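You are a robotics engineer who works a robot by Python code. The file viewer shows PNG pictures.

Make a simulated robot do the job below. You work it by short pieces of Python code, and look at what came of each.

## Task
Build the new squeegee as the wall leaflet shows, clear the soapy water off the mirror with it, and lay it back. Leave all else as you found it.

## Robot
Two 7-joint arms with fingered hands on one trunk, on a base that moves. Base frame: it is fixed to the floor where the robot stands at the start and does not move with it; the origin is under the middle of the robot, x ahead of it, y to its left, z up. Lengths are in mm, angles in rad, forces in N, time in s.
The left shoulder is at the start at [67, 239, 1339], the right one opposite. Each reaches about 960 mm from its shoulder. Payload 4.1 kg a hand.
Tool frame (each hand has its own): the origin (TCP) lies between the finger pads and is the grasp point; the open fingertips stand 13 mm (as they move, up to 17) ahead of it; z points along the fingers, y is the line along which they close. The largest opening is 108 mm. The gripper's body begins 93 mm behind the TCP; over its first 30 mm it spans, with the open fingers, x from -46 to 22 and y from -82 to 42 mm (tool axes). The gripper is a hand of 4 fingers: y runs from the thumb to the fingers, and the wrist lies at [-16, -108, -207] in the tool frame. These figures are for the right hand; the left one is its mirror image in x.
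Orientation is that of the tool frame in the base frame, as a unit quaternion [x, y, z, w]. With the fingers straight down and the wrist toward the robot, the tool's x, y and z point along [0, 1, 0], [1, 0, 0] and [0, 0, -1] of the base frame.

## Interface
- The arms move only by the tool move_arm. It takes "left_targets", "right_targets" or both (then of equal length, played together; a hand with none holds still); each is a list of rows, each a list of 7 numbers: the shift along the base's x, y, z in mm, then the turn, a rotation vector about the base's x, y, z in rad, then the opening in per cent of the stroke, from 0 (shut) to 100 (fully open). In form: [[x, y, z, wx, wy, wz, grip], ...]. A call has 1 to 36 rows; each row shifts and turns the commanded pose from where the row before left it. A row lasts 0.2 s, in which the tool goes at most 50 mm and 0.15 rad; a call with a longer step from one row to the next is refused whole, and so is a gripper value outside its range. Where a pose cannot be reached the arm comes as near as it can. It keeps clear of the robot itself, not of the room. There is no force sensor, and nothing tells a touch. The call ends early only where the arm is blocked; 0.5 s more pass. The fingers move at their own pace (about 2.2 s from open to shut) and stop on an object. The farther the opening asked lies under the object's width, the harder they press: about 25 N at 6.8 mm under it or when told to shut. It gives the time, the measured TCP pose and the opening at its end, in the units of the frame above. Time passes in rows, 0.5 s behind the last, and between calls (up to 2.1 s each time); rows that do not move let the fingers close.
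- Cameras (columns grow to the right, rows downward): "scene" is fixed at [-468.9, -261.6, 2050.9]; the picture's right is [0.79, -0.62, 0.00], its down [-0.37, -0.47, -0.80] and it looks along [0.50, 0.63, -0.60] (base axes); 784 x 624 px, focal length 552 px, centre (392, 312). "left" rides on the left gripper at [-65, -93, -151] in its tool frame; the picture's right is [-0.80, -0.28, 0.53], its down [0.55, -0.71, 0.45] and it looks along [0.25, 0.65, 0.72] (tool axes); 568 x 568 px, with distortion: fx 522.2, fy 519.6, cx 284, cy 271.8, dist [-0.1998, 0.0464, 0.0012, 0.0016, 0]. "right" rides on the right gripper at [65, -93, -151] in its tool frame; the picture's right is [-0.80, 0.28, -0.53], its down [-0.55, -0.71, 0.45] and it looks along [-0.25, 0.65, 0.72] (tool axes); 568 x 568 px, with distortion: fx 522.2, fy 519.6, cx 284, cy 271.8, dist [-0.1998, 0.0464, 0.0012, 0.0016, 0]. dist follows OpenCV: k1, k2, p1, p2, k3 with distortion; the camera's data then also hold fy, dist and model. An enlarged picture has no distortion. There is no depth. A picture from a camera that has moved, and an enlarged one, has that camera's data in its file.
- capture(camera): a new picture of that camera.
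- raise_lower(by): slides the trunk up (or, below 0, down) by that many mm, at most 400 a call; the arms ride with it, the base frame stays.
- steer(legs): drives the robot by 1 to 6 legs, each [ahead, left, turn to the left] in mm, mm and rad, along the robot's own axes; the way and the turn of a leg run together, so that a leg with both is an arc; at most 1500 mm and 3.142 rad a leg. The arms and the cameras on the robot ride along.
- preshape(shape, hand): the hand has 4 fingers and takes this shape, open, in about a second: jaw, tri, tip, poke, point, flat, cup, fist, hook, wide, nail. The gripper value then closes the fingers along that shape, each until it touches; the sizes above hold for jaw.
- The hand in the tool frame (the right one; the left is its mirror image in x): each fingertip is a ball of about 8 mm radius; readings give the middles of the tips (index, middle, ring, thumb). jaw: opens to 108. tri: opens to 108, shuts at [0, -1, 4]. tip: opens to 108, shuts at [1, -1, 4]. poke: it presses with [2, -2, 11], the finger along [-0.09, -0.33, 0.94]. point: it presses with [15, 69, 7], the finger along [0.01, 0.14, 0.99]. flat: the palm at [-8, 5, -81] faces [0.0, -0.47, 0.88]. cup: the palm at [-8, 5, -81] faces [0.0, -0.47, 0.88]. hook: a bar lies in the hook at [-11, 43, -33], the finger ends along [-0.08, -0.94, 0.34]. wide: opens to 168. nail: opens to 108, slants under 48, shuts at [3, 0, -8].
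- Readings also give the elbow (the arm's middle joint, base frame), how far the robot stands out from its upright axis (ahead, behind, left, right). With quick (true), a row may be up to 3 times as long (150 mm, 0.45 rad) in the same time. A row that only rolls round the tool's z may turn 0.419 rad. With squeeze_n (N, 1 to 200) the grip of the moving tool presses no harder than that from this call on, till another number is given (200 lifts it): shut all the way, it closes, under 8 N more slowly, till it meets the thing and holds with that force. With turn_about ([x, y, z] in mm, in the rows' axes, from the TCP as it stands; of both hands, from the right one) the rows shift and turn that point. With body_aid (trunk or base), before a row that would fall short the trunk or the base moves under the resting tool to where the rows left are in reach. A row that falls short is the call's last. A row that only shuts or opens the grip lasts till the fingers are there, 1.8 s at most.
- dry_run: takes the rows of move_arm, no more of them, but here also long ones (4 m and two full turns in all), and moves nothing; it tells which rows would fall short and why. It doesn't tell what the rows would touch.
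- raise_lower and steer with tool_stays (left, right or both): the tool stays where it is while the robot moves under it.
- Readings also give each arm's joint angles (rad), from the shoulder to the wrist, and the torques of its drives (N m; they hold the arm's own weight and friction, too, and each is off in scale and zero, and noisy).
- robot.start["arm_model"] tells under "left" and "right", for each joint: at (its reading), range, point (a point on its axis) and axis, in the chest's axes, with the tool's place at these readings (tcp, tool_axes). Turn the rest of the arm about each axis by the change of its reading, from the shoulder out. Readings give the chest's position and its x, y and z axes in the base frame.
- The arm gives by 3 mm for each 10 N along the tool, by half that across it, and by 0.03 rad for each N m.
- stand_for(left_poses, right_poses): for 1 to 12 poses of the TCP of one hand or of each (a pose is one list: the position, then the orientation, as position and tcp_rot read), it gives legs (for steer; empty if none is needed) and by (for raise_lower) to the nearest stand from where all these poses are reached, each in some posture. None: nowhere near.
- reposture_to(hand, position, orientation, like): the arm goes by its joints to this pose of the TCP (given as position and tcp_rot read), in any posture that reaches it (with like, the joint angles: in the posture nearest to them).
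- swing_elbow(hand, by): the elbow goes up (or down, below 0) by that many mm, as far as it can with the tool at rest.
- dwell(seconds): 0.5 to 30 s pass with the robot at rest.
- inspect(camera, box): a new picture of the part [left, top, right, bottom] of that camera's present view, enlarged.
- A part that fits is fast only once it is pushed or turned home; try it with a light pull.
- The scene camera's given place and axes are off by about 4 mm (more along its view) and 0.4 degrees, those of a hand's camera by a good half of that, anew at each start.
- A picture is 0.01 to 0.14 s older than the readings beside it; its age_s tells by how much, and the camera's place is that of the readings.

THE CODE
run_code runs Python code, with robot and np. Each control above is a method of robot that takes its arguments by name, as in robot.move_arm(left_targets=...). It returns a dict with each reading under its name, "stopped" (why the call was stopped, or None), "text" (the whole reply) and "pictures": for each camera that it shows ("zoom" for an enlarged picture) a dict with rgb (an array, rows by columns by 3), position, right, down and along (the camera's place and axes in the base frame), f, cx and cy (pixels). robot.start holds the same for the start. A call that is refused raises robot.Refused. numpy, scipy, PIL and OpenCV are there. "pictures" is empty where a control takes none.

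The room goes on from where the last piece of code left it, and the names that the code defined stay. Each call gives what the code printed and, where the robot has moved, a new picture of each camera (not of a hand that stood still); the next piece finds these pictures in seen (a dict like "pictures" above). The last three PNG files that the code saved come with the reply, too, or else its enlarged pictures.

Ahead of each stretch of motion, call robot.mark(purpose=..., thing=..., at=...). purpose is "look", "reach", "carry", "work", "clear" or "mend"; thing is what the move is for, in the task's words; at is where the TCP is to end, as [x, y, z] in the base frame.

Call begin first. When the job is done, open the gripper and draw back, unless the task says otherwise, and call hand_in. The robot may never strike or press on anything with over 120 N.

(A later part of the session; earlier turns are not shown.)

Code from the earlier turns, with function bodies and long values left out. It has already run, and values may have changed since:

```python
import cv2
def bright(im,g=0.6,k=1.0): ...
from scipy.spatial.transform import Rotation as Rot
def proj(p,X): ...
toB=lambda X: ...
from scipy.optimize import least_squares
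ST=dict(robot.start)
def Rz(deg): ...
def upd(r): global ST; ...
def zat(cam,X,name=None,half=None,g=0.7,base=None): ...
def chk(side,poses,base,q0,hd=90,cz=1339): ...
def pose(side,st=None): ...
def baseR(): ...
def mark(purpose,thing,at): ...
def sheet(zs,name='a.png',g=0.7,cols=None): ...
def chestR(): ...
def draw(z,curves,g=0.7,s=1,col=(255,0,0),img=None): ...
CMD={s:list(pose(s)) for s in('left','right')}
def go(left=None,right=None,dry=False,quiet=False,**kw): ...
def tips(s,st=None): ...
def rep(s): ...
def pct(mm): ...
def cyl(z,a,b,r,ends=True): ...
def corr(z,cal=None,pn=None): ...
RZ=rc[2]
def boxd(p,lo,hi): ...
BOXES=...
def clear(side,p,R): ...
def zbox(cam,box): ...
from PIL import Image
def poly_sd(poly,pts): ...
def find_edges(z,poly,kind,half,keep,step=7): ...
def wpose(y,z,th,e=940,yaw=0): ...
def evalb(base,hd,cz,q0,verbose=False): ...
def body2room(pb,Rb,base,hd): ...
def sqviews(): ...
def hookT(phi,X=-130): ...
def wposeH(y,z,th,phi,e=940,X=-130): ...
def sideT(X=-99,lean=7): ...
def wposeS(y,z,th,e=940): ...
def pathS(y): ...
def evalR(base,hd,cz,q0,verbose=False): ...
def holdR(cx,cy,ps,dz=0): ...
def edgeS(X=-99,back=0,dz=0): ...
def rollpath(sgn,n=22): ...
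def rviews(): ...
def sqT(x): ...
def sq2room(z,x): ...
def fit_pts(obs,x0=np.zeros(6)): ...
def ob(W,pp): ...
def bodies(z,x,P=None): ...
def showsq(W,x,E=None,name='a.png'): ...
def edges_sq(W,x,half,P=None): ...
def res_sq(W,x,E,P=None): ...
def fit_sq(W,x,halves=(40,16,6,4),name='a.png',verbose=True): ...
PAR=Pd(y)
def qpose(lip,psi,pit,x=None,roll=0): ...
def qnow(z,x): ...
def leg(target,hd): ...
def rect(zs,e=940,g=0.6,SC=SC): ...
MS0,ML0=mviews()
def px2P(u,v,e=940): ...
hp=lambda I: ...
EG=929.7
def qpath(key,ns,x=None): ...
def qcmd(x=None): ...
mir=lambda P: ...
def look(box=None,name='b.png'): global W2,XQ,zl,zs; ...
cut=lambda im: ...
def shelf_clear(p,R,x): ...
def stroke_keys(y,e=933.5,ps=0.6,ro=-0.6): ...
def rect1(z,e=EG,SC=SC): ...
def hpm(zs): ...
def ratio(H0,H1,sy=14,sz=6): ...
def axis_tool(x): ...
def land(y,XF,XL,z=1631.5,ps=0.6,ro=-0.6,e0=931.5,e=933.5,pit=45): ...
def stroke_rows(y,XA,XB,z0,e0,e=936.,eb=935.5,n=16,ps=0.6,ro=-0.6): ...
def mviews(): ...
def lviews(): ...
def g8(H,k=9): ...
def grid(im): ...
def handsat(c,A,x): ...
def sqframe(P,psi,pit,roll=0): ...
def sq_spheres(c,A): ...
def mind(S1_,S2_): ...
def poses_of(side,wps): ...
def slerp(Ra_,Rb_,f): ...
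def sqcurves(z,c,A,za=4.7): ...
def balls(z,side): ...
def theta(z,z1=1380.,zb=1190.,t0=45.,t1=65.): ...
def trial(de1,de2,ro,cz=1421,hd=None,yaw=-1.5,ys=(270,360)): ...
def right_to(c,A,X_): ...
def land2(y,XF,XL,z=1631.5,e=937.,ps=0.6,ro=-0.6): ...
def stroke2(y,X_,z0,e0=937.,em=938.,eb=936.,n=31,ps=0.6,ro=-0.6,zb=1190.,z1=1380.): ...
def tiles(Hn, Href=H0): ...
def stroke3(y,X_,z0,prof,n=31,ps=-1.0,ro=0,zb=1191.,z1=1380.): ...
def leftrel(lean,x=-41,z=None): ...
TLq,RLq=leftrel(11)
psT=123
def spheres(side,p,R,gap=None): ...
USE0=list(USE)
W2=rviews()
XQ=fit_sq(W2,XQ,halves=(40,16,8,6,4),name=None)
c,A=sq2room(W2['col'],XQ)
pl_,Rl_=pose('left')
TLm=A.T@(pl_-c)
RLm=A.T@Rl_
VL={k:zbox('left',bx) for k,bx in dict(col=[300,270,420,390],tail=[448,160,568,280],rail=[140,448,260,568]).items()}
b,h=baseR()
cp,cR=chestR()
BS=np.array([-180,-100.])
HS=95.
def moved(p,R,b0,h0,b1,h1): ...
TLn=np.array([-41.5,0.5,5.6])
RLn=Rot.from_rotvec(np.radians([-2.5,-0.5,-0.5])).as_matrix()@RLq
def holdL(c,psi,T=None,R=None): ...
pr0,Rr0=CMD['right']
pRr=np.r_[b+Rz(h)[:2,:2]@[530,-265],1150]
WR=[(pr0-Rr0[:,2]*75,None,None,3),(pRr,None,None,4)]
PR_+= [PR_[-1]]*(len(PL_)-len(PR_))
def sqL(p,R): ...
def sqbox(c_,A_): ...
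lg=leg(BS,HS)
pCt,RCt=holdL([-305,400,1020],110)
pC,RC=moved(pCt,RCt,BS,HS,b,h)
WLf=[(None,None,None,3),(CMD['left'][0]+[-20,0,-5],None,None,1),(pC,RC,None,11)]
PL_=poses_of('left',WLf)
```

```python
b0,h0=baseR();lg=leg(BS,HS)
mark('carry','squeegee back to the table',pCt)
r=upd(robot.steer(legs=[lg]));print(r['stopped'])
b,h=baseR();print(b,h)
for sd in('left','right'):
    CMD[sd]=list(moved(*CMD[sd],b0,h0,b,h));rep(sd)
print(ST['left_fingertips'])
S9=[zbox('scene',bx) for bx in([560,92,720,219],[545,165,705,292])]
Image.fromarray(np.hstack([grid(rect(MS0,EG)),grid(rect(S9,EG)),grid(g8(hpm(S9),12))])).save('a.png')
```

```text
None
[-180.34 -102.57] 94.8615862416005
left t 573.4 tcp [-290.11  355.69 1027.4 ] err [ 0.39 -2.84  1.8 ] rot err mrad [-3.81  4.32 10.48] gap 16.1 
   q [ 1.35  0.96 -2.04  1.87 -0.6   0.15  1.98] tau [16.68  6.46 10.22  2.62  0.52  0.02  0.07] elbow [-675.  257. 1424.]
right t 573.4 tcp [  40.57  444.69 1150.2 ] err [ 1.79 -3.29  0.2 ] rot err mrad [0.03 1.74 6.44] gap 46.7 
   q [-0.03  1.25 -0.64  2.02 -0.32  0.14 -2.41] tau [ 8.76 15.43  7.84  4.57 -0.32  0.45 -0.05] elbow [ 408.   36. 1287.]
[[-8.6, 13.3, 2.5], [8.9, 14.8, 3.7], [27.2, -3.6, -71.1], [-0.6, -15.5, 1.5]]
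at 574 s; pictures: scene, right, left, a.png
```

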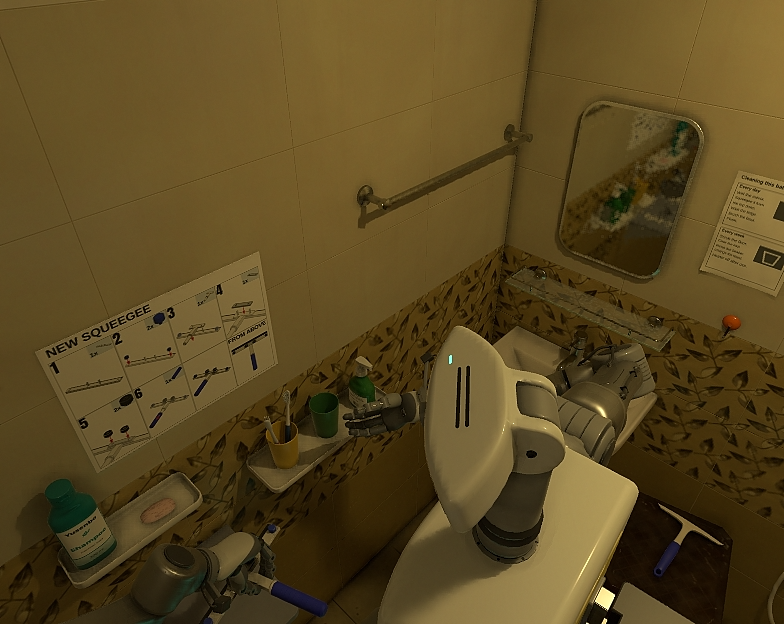

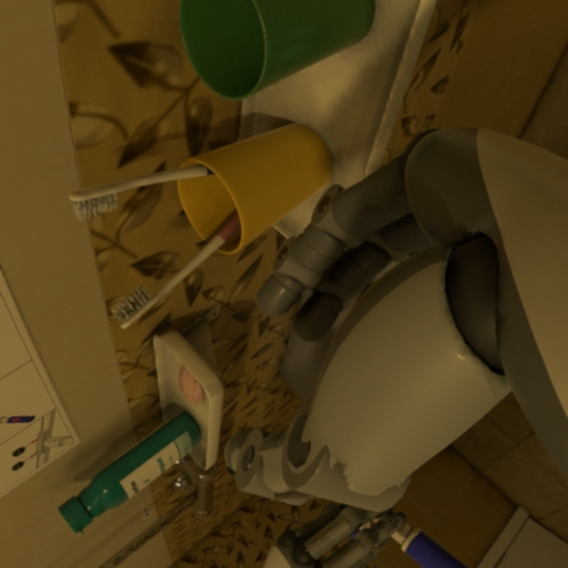

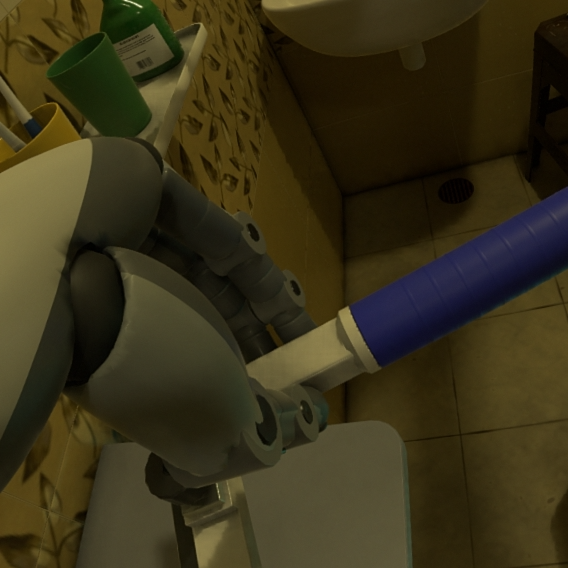

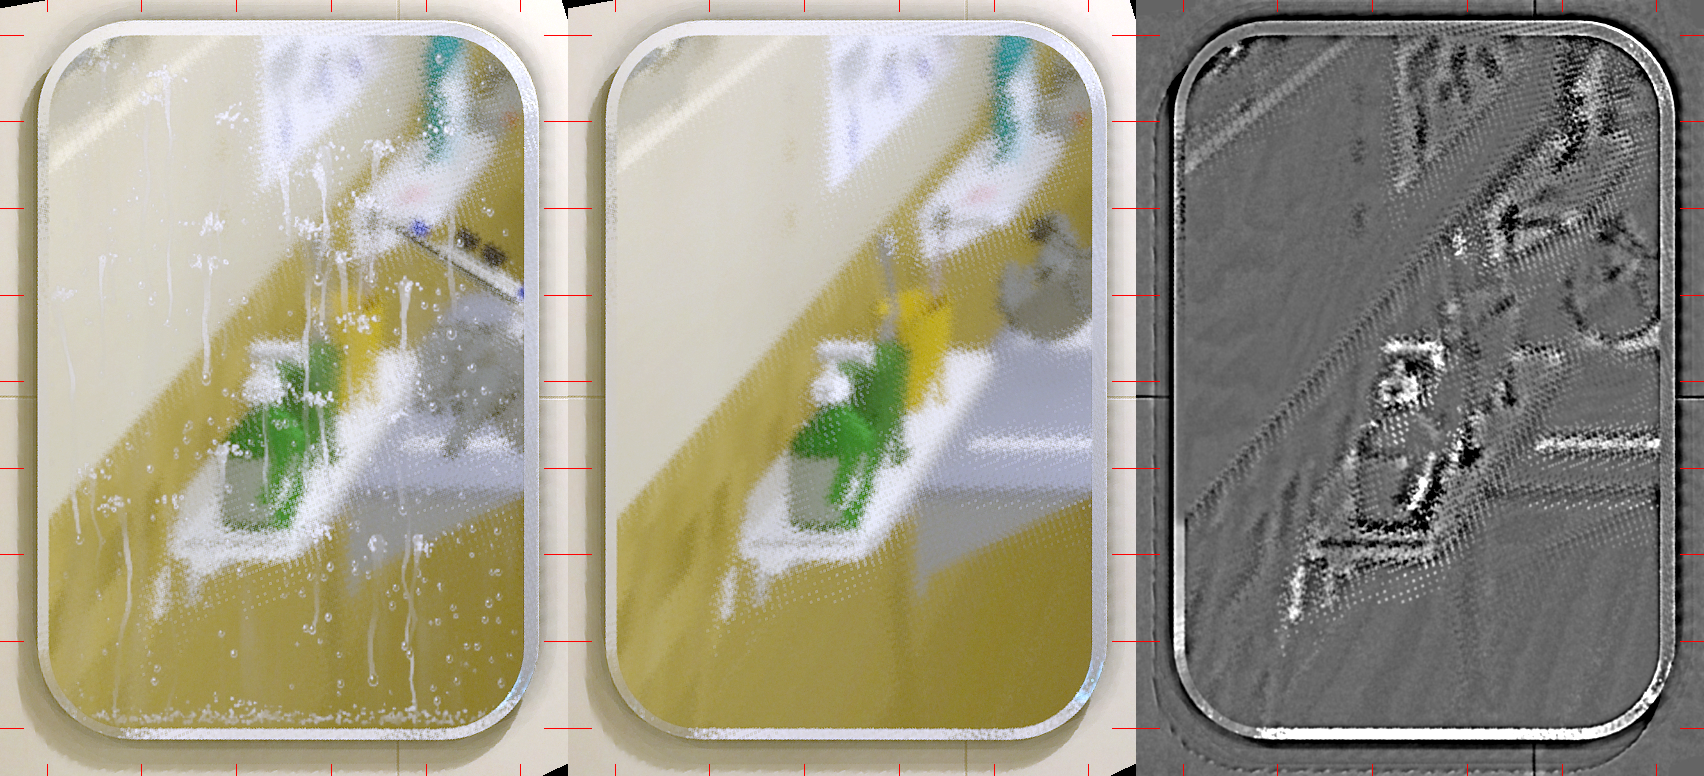

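```python
print(PAR)
VS=zbox('scene',[195,512,336,624]);VL={k:zbox('left',bx) for k,bx in dict(col=[300,270,420,390],tail=[448,160,568,280],rail=[150,448,270,568]).items()}
sheet([VS,VL['col'],VL['rail']],'a.png',g=0.55)
```

```text
{'rg': 12.4, 'xf': np.float64(-74.58891156057587), 'xr': np.float64(-177.8991696033498), 'ch': np.float64(3.96360736043395), 'cr': np.float64(3.929840647058027), 'rp': np.float64(7.744345713030406), 'hp': np.float64(10.414685330892144), 'cp': np.float64(1.5786291753424526), 'za': np.float64(4.675143550020039)}
at 574 s; pictures: a.png
```

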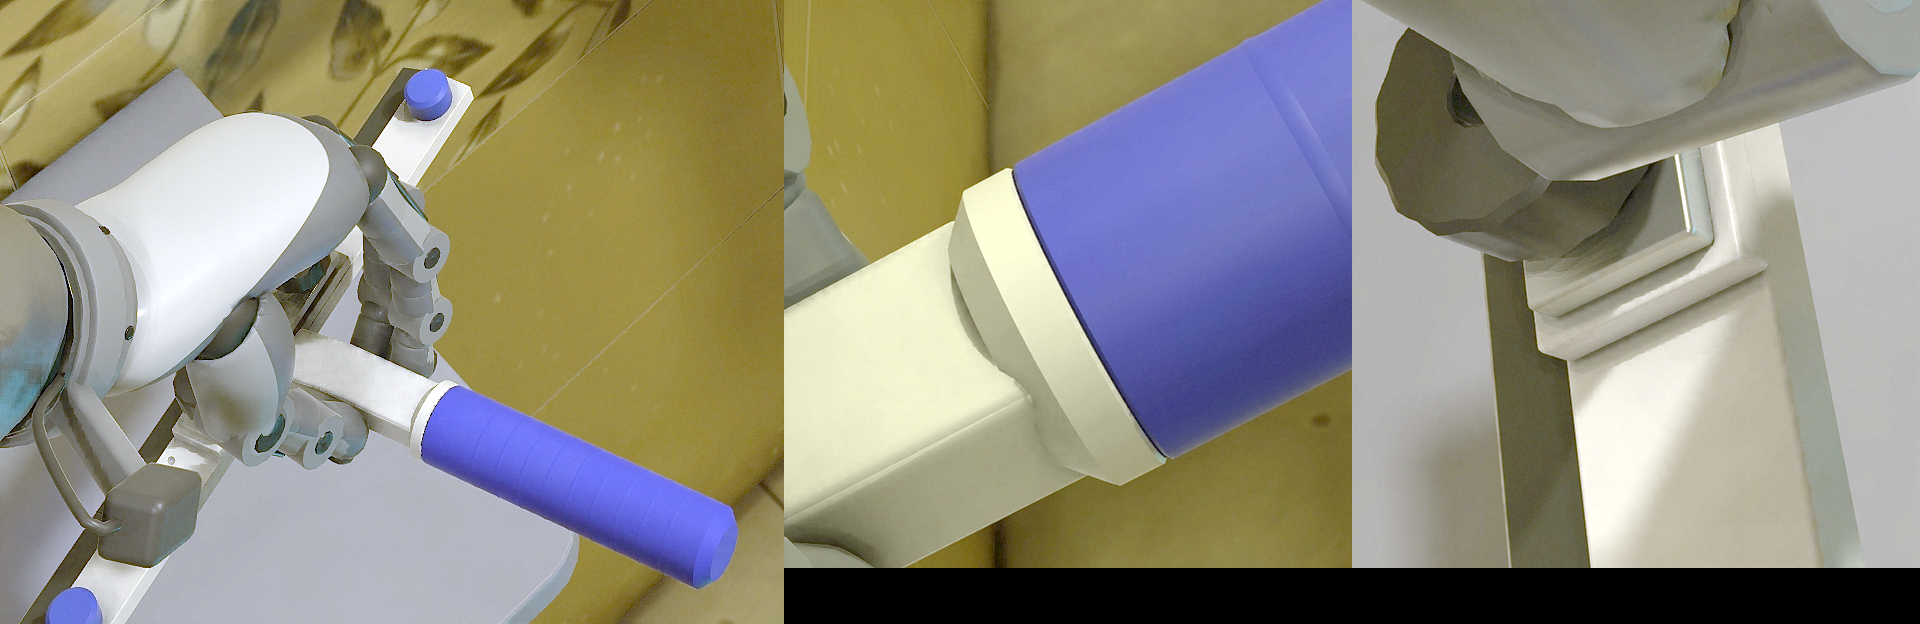

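```python
from scipy.spatial import ConvexHull
def outl(z,o,A,which):
    P=PAR;t=np.linspace(0,2*np.pi,120)[:,None];pl=[(0,P['rp']),(P['hp']-P['cp'],P['rp']),(P['hp'],P['rp']-P['cp'])]
    c_,u,prof={'grip':((0,0,P['za']),(1,0,0),[(P['xf'],P['rg']),(P['xr'],P['rg']),(P['xr']-P['ch'],P['rg']-P['cr'])]),'far':((0,99,0),(0,0,1),pl),'near':((0,-99,0),(0,0,1),pl)}[which]
    u=np.array(u,float);a=np.cross(u,[0,1,0.]);b_=np.cross(u,a)
    X=np.vstack([np.array(c_)+s*u+r*(np.cos(t)*a+np.sin(t)*b_) for s,r in prof])@A.T+o;uv=proj(corr(z),toB(X));return uv[ConvexHull(uv).vertices]
pl_,Rl_=pose('left');c0_,A0_=sqL(pl_,Rl_)
def posex(x,scene=False):
    Q=Rot.from_rotvec(np.radians(x[3:6])).as_matrix();A_=A0_@Q;piv=np.array([-41,0,4.]);o=c0_+A0_@(piv+x[:3])-A_@piv
    return (o+x[6:9] if scene else o),A_
items=[(VS,'grip',lambda u,v:u>470,True),(VS,'near',lambda u,v:True,True),(VS,'far',lambda u,v:v<618,True),(VL['col'],'grip',lambda u,v:True,False),(VL['tail'],'grip',lambda u,v:True,False)]
x=np.zeros(9)
for half in(70,30,12,6,4):
    E=[find_edges(z_,outl(z_,*posex(x,sc),w_),'blue',half if not sc else min(half,22),keep,step=7) for z_,w_,keep,sc in items]
    f=lambda y:np.r_[np.concatenate([poly_sd(outl(z_,*posex(y,sc),w_),e_)*(1 if sc else 0.35) for (z_,w_,_,sc),e_ in zip(items,E) if len(e_)]),y[:3]/[3,0.7,3],y[3:6]/8,y[6:]/3]
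    s_=least_squares(f,x,loss='soft_l1',f_scale=0.8);x=s_.x
print(x.round(2),[len(e_) for e_ in E],np.sqrt((s_.fun[:-9]**2).mean()))
c,A=posex(x);TLm=A.T@(pl_-c);RLm=A.T@Rl_;print(c,Rot.from_matrix(A).as_euler('xyz',degrees=True),TLm,((tips('left')-c)@A).round(1))
ims=[]
for z_ in(VS,VL['col'],VL['tail']):
    im=bright(z_['rgb'],0.6).copy()
    for (zz,w_,_,sc),e_ in zip(items,E):
        if zz is z_:
            cv2.polylines(im,[np.round(np.clip(outl(z_,*posex(x,sc),w_),-5000,5000)*16).astype(np.int32)],True,(255,0,0),1,cv2.LINE_AA,4)
            for q in e_: cv2.circle(im,tuple(np.round(q).astype(int).tolist()),1,(0,255,0),-1)
    ims.append(im)
sheet(ims,'a.png')
```

```text
[ 1.39 -1.52  1.3  -1.6   3.58 -1.81 -3.22 -2.5   7.48] [91, 23, 10, 124, 112] 0.6181975262313688
[-301.77  396.72 1020.46] [ -1.35   3.68 108.62] [-42.97   1.96   4.23] [[-51.6 -11.6   3.5]
 [-34.3 -12.9   0.3]
 [ -7.6   9.6  71.3]
 [-44.   17.3   2. ]]
at 574 s; pictures: a.png
```

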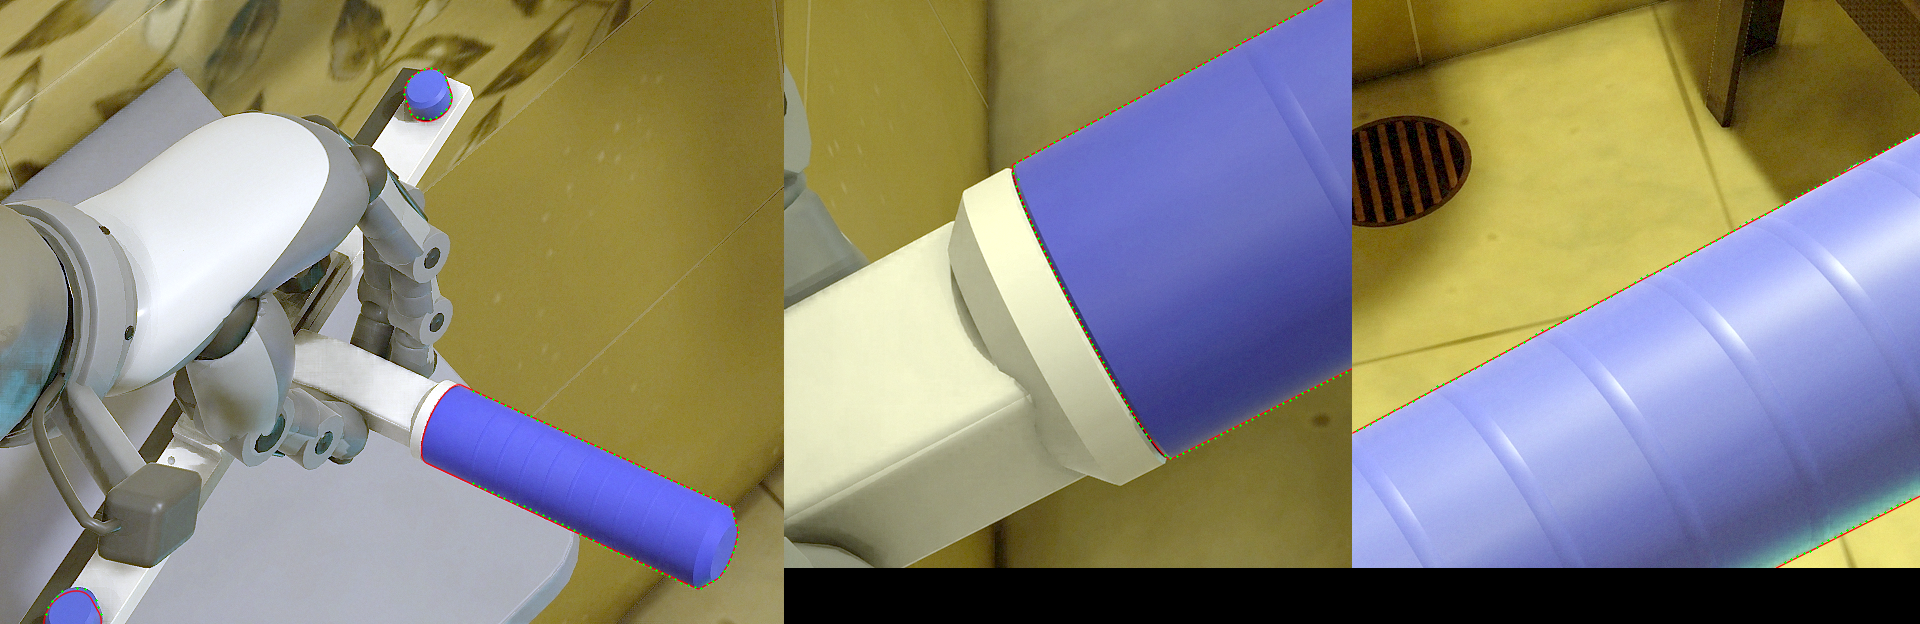

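```python
cT=np.array([-321,535,RZ]);psT=120.5
eP=pl_-CMD['left'][0];eR=Rl_@CMD['left'][1].T
def cmdL(c_,psi):
    p,R=holdL(c_,psi,TLm,RLm);return p-eP,eR.T@R
WLf=[(*cmdL([-316,490,RZ+95],118),None,4),(*cmdL(cT+[0,-3,32],psT),None,3),(*cmdL(cT+[0,0,10],psT),None,2)]
PL_=poses_of('left',WLf+[(*cmdL(cT,psT),None,1)])
print([round(clear('left',*a)[0]) for a in PL_],clear('left',*PL_[-1]))
chk('left',{str(i):w for i,w in enumerate(PL_) if i%3==0},b,ST['left_joint angles'],hd=h,cz=chestR()[0][2])
fp=np.array([cT+Rz(psT)@[xx,yy,-7.8] for xx,yy in[(22,110),(22,-110),(-9,-110),(-9,-12),(-182,-12),(-182,12),(-9,12),(-9,110),(22,110)]])
tb=np.array([[-470,362,799.8],[-215,362,799.8],[-215,664,799.8],[-470,664,799.8]])
zt=zbox('scene',[110,470,330,624]);cl=zbox('left',[60,380,440,568])
sheet([draw(zt,[fp,tb]),draw(cl,[np.vstack([np.linspace(fp[i],fp[i+1],10) for i in range(8)])[30:70],np.linspace(tb[1],tb[2],20),np.linspace(tb[1],[-330,362,799.8],10)])],'a.png',g=0.55)
go(left=WLf,dry=True);
```

```text
[124, 104, 81, 64, 55, 50, 40, 39, 38, 41] (np.float64(40.76675905926224), 'wrist', 'shelfA')
0          [ 1.25  0.9  -1.97  1.72 -0.57  0.19  1.92] err 0.0 marg 0.59 elb [-662.  257. 1387.] wr [-425.  384. 1188.] a6 [-0.74 -0.03 -0.67]
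3          [ 1.08  0.73 -1.87  1.36 -0.5   0.21  1.82] err 0.0 marg 0.69 elb [-625.  260. 1306.] wr [-423.  433. 1102.] a6 [-0.73 -0.2  -0.65]
6          [ 0.95  0.57 -1.77  1.01 -0.41  0.34  1.66] err 0.0 marg 0.79 elb [-580.  252. 1241.] wr [-425.  470. 1039.] a6 [-0.66 -0.37 -0.65]
9          [ 0.89  0.49 -1.74  0.86 -0.38  0.4   1.58] err 0.0 marg 0.83 elb [-558.  243. 1213.] wr [-425.  473. 1007.] a6 [-0.62 -0.45 -0.64]
9 rows; every row is in reach
left fingertips at the last pose, as now bent (base frame): [[-355.0, 449.0, 821.0], [-366.0, 463.0, 818.0], [-400.0, 469.0, 890.0], [-382.0, 438.0, 820.0]]
at 574 s; pictures: scene, a.png
```

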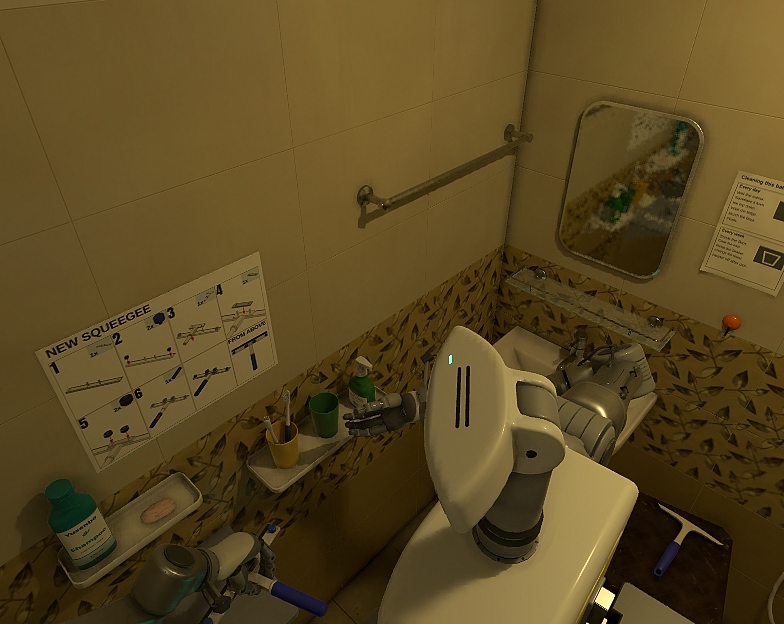

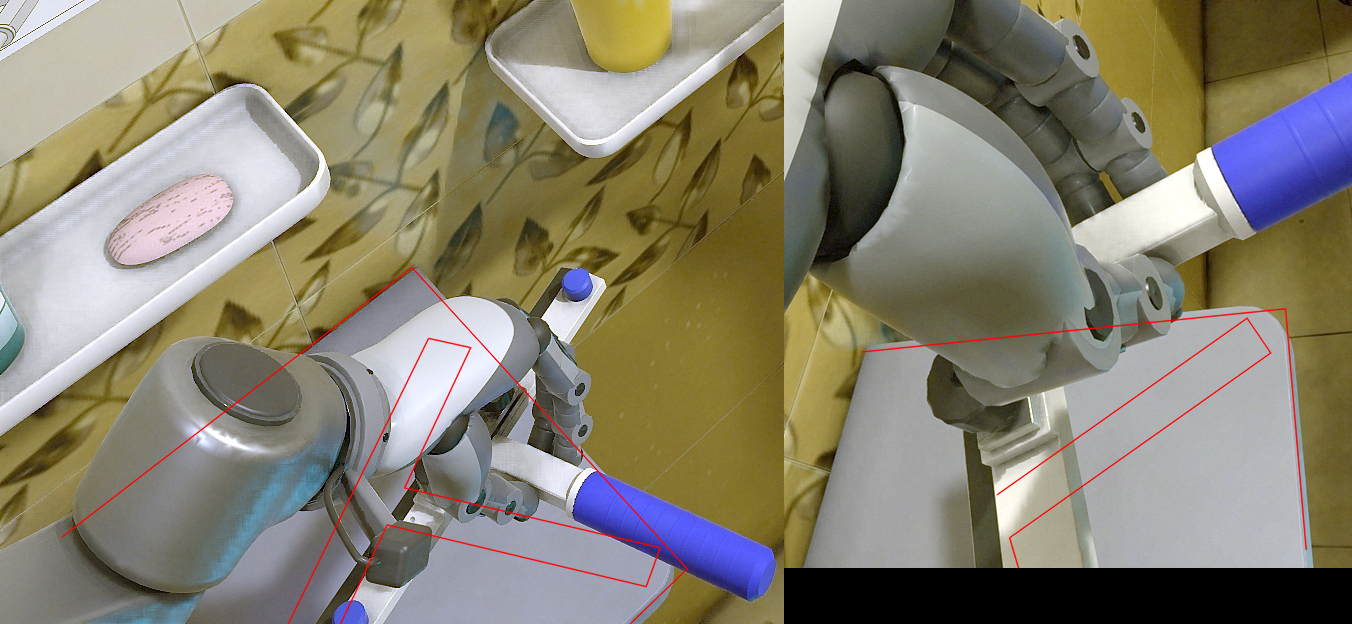

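```python
mark('carry','squeegee back to the table',holdL(cT,psT,TLm,RLm)[0])
go(left=WLf)
pl_,Rl_=pose('left');A=Rl_@RLm.T;c=pl_-A@TLm;print(c,Rot.from_matrix(A).as_euler('xyz',degrees=True),tips('left').round(1))
VS=zbox('scene',[160,512,301,624]);VL={k:zbox('left',bx) for k,bx in dict(col=[300,270,420,390],tail=[448,160,568,280],rail=[150,448,270,568]).items()}
ims=[]
for z_,ws in((VS,('grip','near','far')),(VL['col'],('grip',)),(VL['tail'],('grip',))):
    im=bright(z_['rgb'],0.6).copy()
    for w_ in ws: cv2.polylines(im,[np.round(np.clip(outl(z_,c,A,w_),-5000,5000)*16).astype(np.int32)],True,(255,0,0),1,cv2.LINE_AA,4)
    ims.append(im)
sheet(ims,'a.png')
```

```text
left t 576.6 tcp [-300.91  495.22  821.6 ] err [ 0.36 -4.61  1.51] rot err mrad [-1.11  3.01  5.76] gap 16.2 
   q [ 0.92  0.56 -1.76  1.   -0.41  0.32  1.64] tau [19.29  6.07  8.59  1.9   0.71  0.31  0.23] elbow [-581.  252. 1229.]
["left joints allow a turn about the tool's z of: [0.698, -2.967]"]
[-320.84  533.34  817.44] [ -0.14  -0.1  120.23] [[-284.9  494.6  820.8]
 [-294.5  509.9  818.5]
 [-325.4  521.8  888.7]
 [-313.7  486.6  819.4]]
at 577 s; pictures: scene, left, a.png
```

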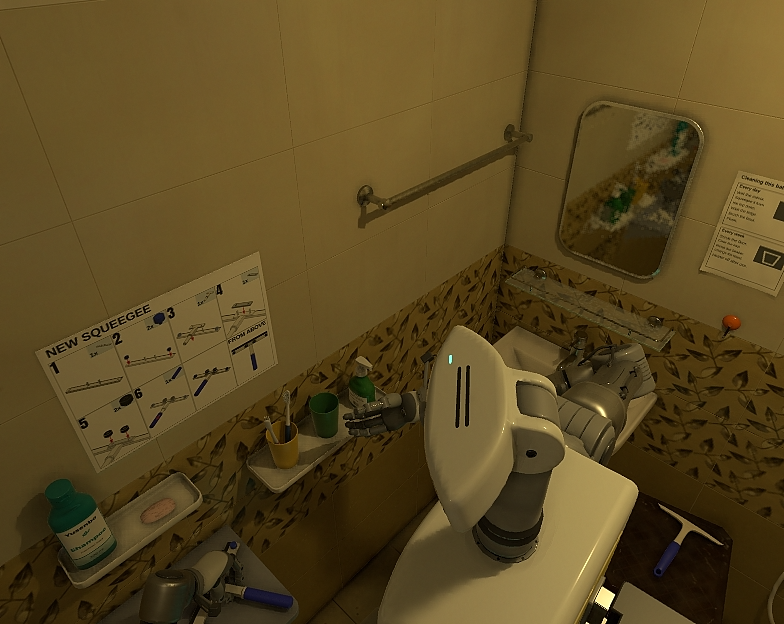

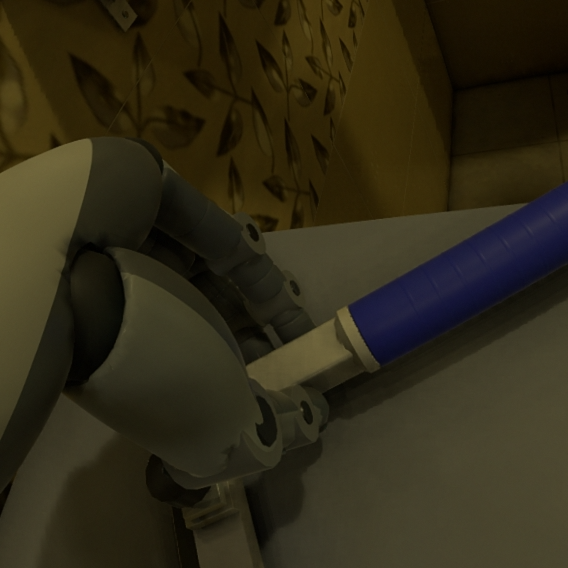

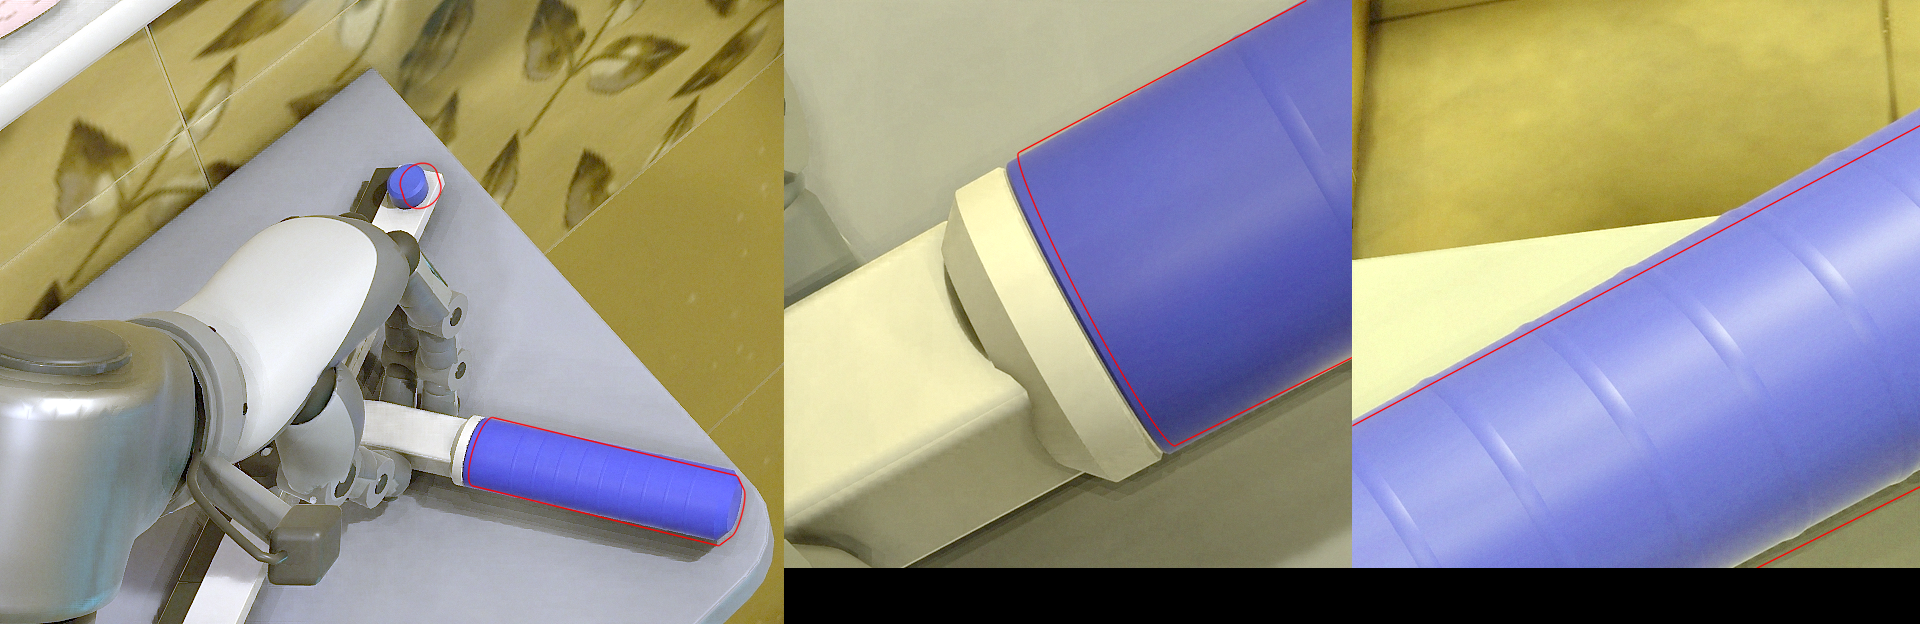

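```python
p0,R0_=CMD['left']
mark('carry','squeegee back to the table',p0+[0,0,-9.6])
go(left=[(p0+[0,0,-6.5],None,None,1),(p0+[0,0,-9.6],None,None,1)])
print(tips('left').round(1))
mark('clear','squeegee',p0+[-25,-110,150])
Wc=[(None,None,pct(40),1),(p0+[0,0,-4],None,None,1),(p0+[0,-5,35],None,pct(60),2),(p0+[-25,-110,150],None,pct(100),4)]
print([round(clear('left',*a)[0]) for a in poses_of('left',Wc)])
go(left=Wc)
zt=zbox('scene',[140,500,310,624]);cl=robot.capture(camera='left')['pictures']['left']
sheet([zt,cl],'a.png',g=0.55)
```

```text
left t 577.5 tcp [-300.84  496.32  813.5 ] err [ 0.43 -3.51  3.01] rot err mrad [-1.11  3.01  5.76] gap 16.2 
   q [ 0.9   0.53 -1.75  0.96 -0.4   0.34  1.62] tau [18.83  6.59  7.83  1.6   0.62  0.24  0.12] elbow [-572.  247. 1219.]
["left joints allow a turn about the tool's z of: [0.698, -2.967]"]
[[-284.8  495.7  812.7]
 [-294.4  511.   810.4]
 [-325.4  522.9  880.6]
 [-313.6  487.7  811.3]]
[41, 39, 39, 42, 56, 73, 97, 123]
left t 581.2 tcp [-324.68  386.23  972.8 ] err [ 1.59 -3.59  2.71] rot err mrad [-1.11  3.01  5.76] gap 101.9 
   q [ 1.25  0.95 -2.06  1.81 -0.52 -0.04  1.92] tau [16.3   7.4   8.69  2.14  0.1  -0.14  0.02] elbow [-680.  247. 1385.]
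["left joints allow a turn about the tool's z of: [6.283, -2.443]"]
at 581 s; pictures: scene, left, a.png
```

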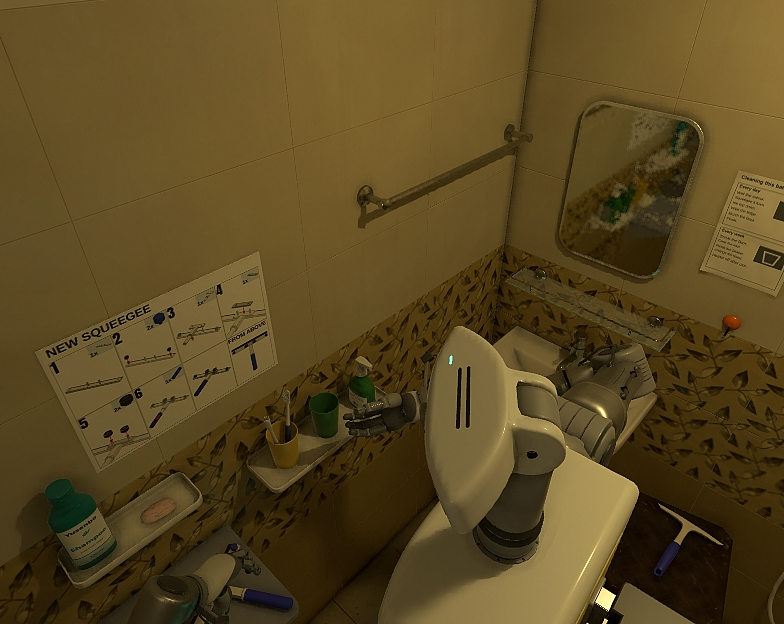

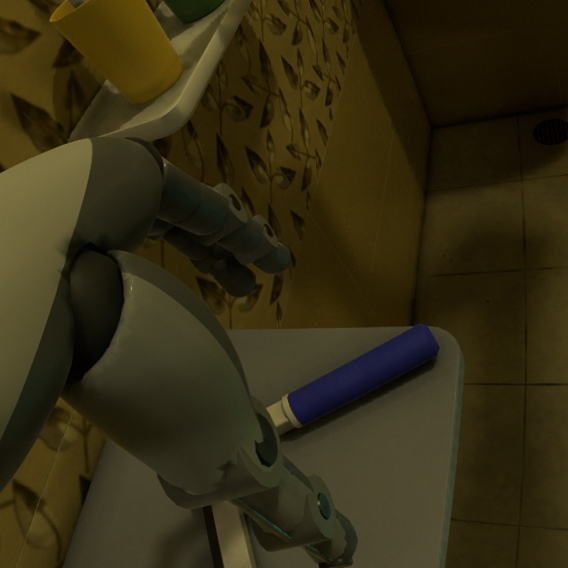

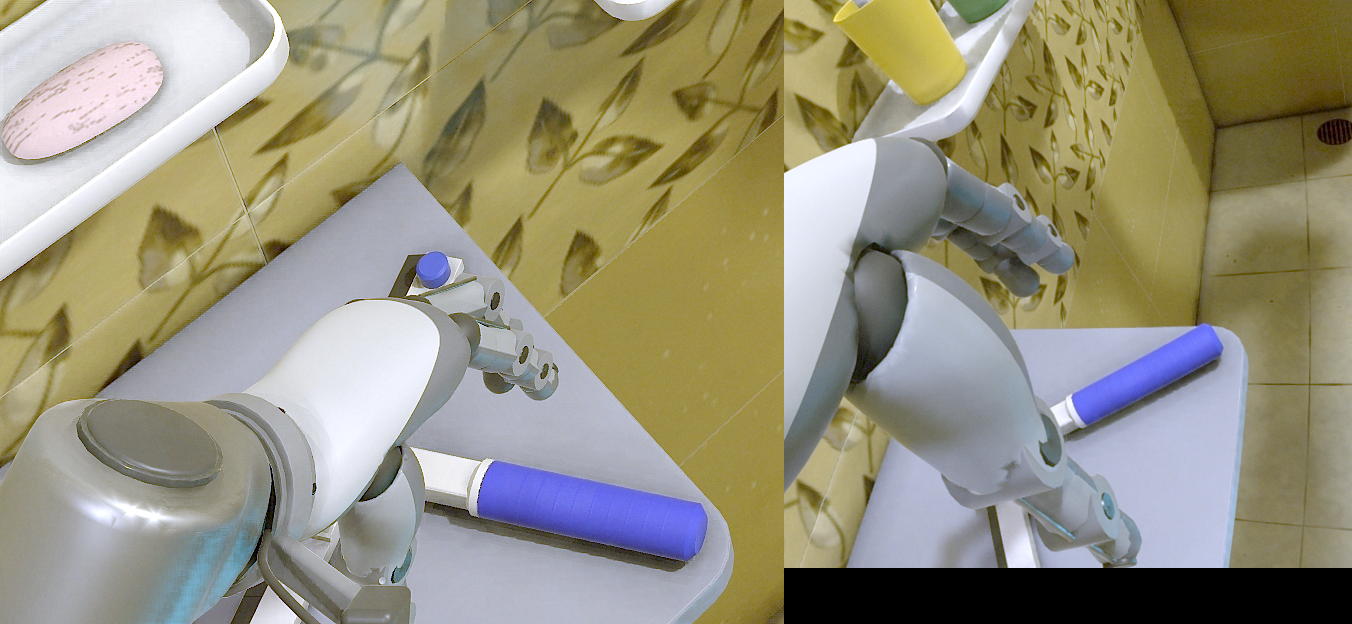

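```python
Wl=[(np.array([-505,335,1000.]),None,None,5)]
Wr=[(CMD['right'][0]+[10,-70,-10],None,pct(108),5)]
o=go(left=Wl,right=Wr,dry=True)
if 'every row' in o['text']:
    mark('clear','squeegee',Wl[0][0]);go(left=Wl,right=Wr)
    z1=zbox('scene',[150,505,300,624]);z2=zat('left',cT+Rz(psT)@[-10,0,10],half=70)
    sheet([z1,z2],'a.png',g=0.55)
    z3=zbox('scene',[30,245,280,480]);sheet([z3],'b.png',g=0.7)
    now=robot.capture(camera='scene')['pictures']['scene']['rgb'];st0_=robot.start['pictures']['scene']['rgb']
    Image.fromarray(np.hstack([bright(st0_,0.7),bright(now,0.7)])).save('c.png')
```

```text
5 rows; every row is in reach
left fingertips at the last pose, as now bent (base frame): [[-498.0, 283.0, 1002.0], [-510.0, 298.0, 1001.0], [-578.0, 273.0, 1059.0], [-597.0, 222.0, 996.0]]
right fingertips at the last pose, as now bent (base frame): [[-9.0, 401.0, 1119.0], [-14.0, 385.0, 1112.0], [-17.0, 370.0, 1103.0], [-6.0, 361.0, 1168.0]]
left t 583.3 tcp [-504.41  330.39  999.7 ] err [ 0.59 -4.61 -0.3 ] rot err mrad [-1.11  3.01  5.76] gap 101.9 
   q [ 0.93  1.41 -1.76  1.85 -0.55  0.31  1.64] tau [13.05 10.54  8.13  2.35  0.68  0.28  0.17] elbow [-785.   94. 1407.]
right t 583.3 tcp [  50.89  373.68 1140.4 ] err [ 2.1 -4.3  0.4] rot err mrad [-3.39  2.35  3.69] gap 105.3 
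   q [-0.31  1.23 -0.47  2.12 -0.38  0.16 -2.47] tau [ 4.69 15.19  6.94  5.54 -0.36  0.52 -0.05] elbow [ 413.  -38. 1286.]
["left joints allow a turn about the tool's z of: [6.283, -2.618]", "right joints allow a turn about the tool's z of: [6.283, -0.873]"]
at 583 s; pictures: scene, right, left, a.png, b.png, c.png
```

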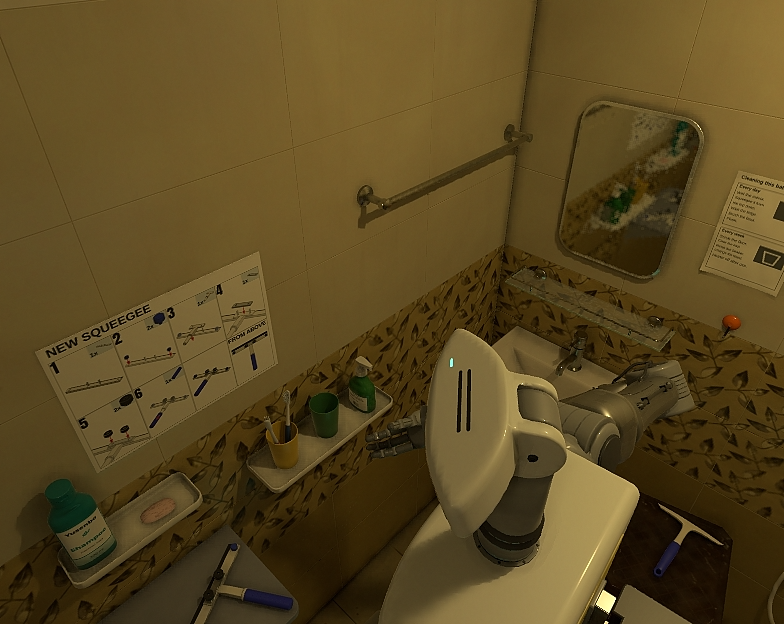

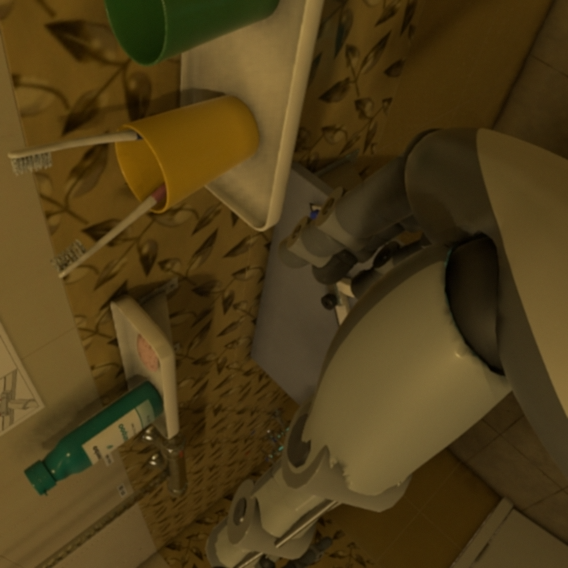

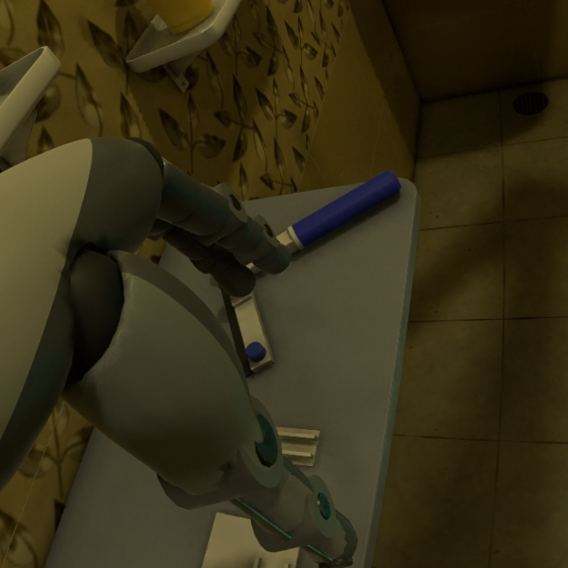

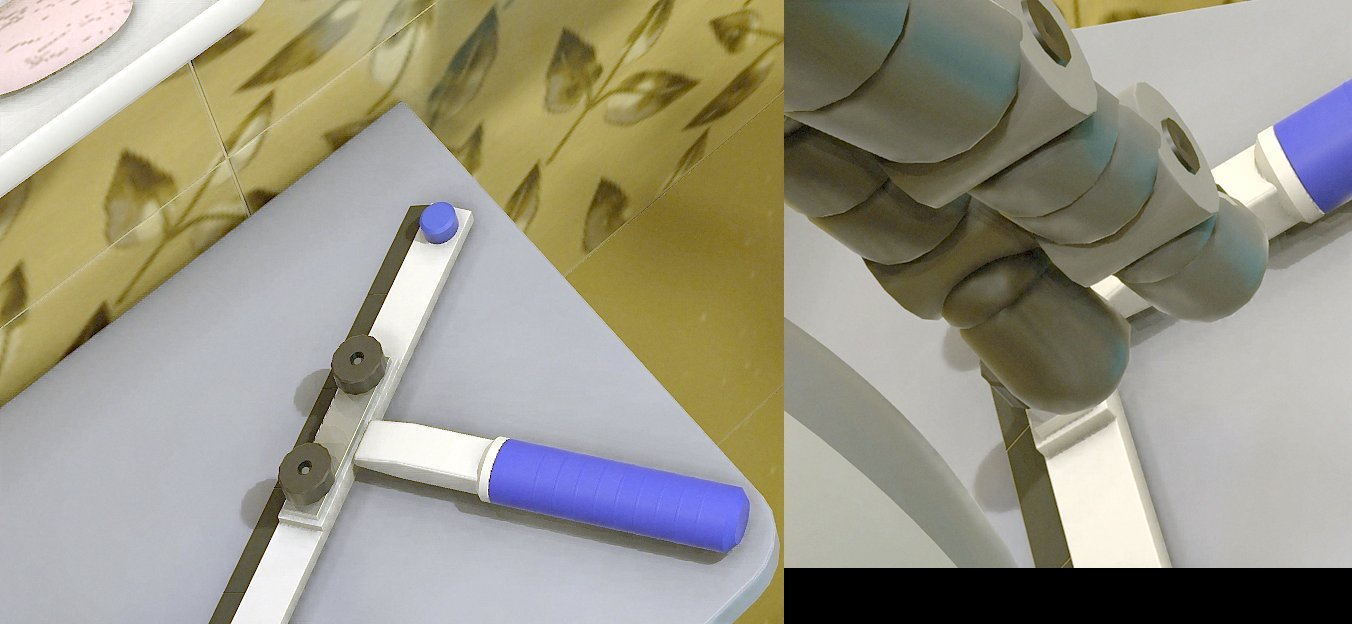

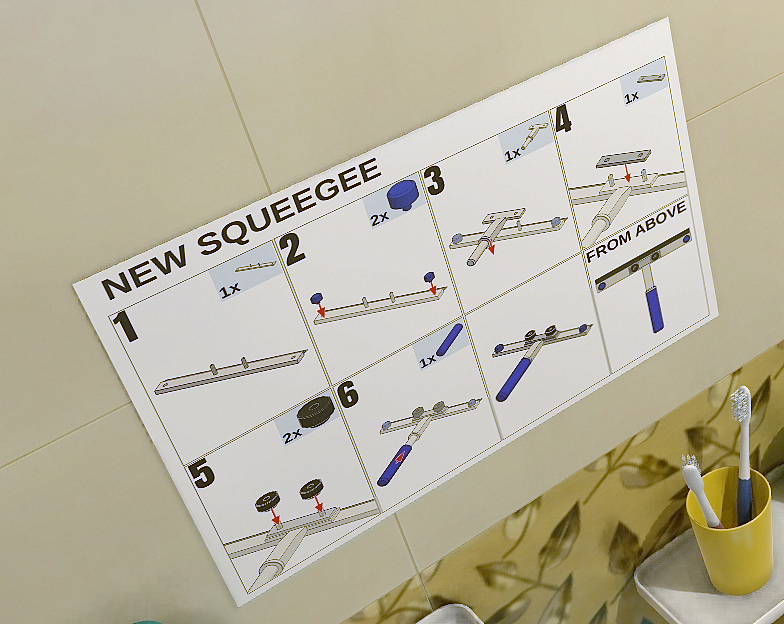

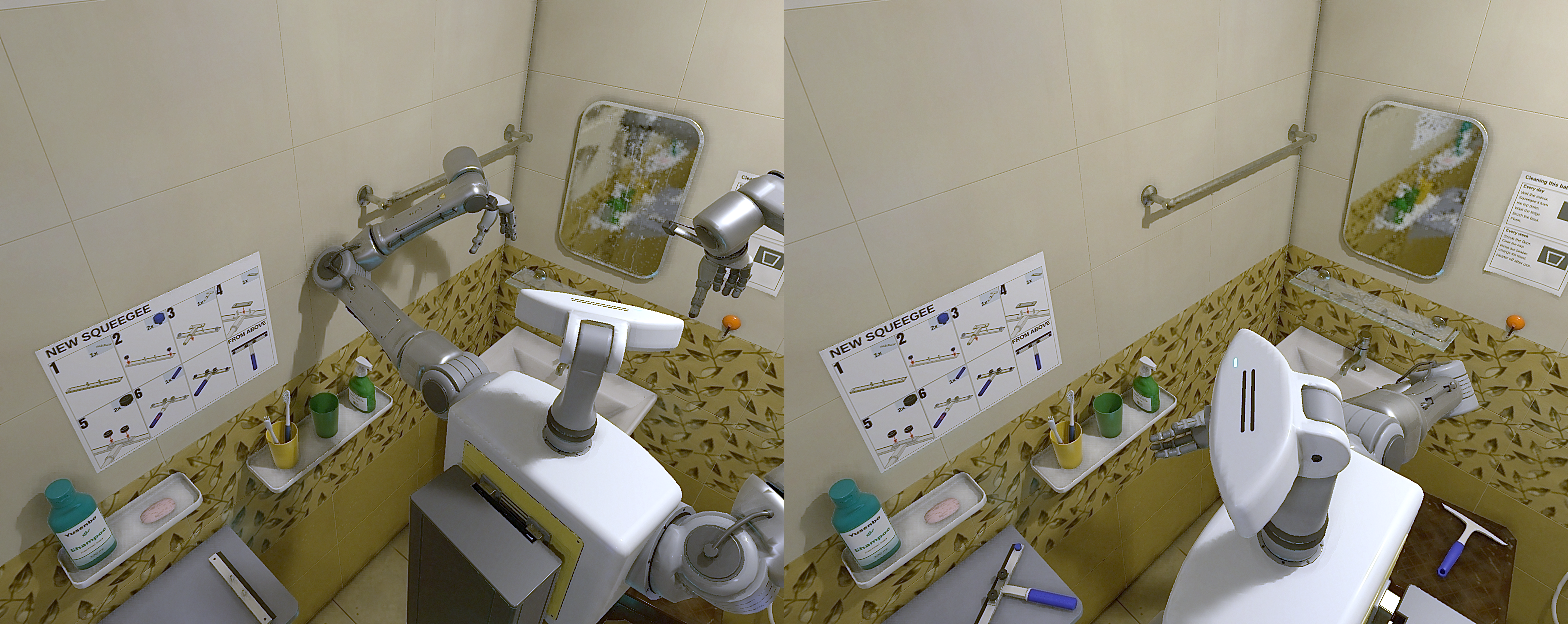

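```python
SF=[zbox('scene',bx) for bx in([572,95,706,201],[562,140,696,246],[552,180,686,286])]
Image.fromarray(np.hstack([grid(rect(MS0,EG)),grid(rect(SF,EG))])).save('a.png')
za_=zbox('left',[215,280,310,385]);zb_=zbox('scene',[185,545,265,615]);zc_=zbox('right',[290,190,400,330])
sheet([za_,zb_,zc_],'b.png',g=0.55)
cr_=lambda im:cv2.resize(bright(im[260:310,500:560],0.7),None,fx=10,fy=10,interpolation=cv2.INTER_CUBIC)
Image.fromarray(np.hstack([cr_(st0_),cr_(now)])).save('c.png')
```

```text
at 583 s; pictures: a.png, b.png, c.png
```

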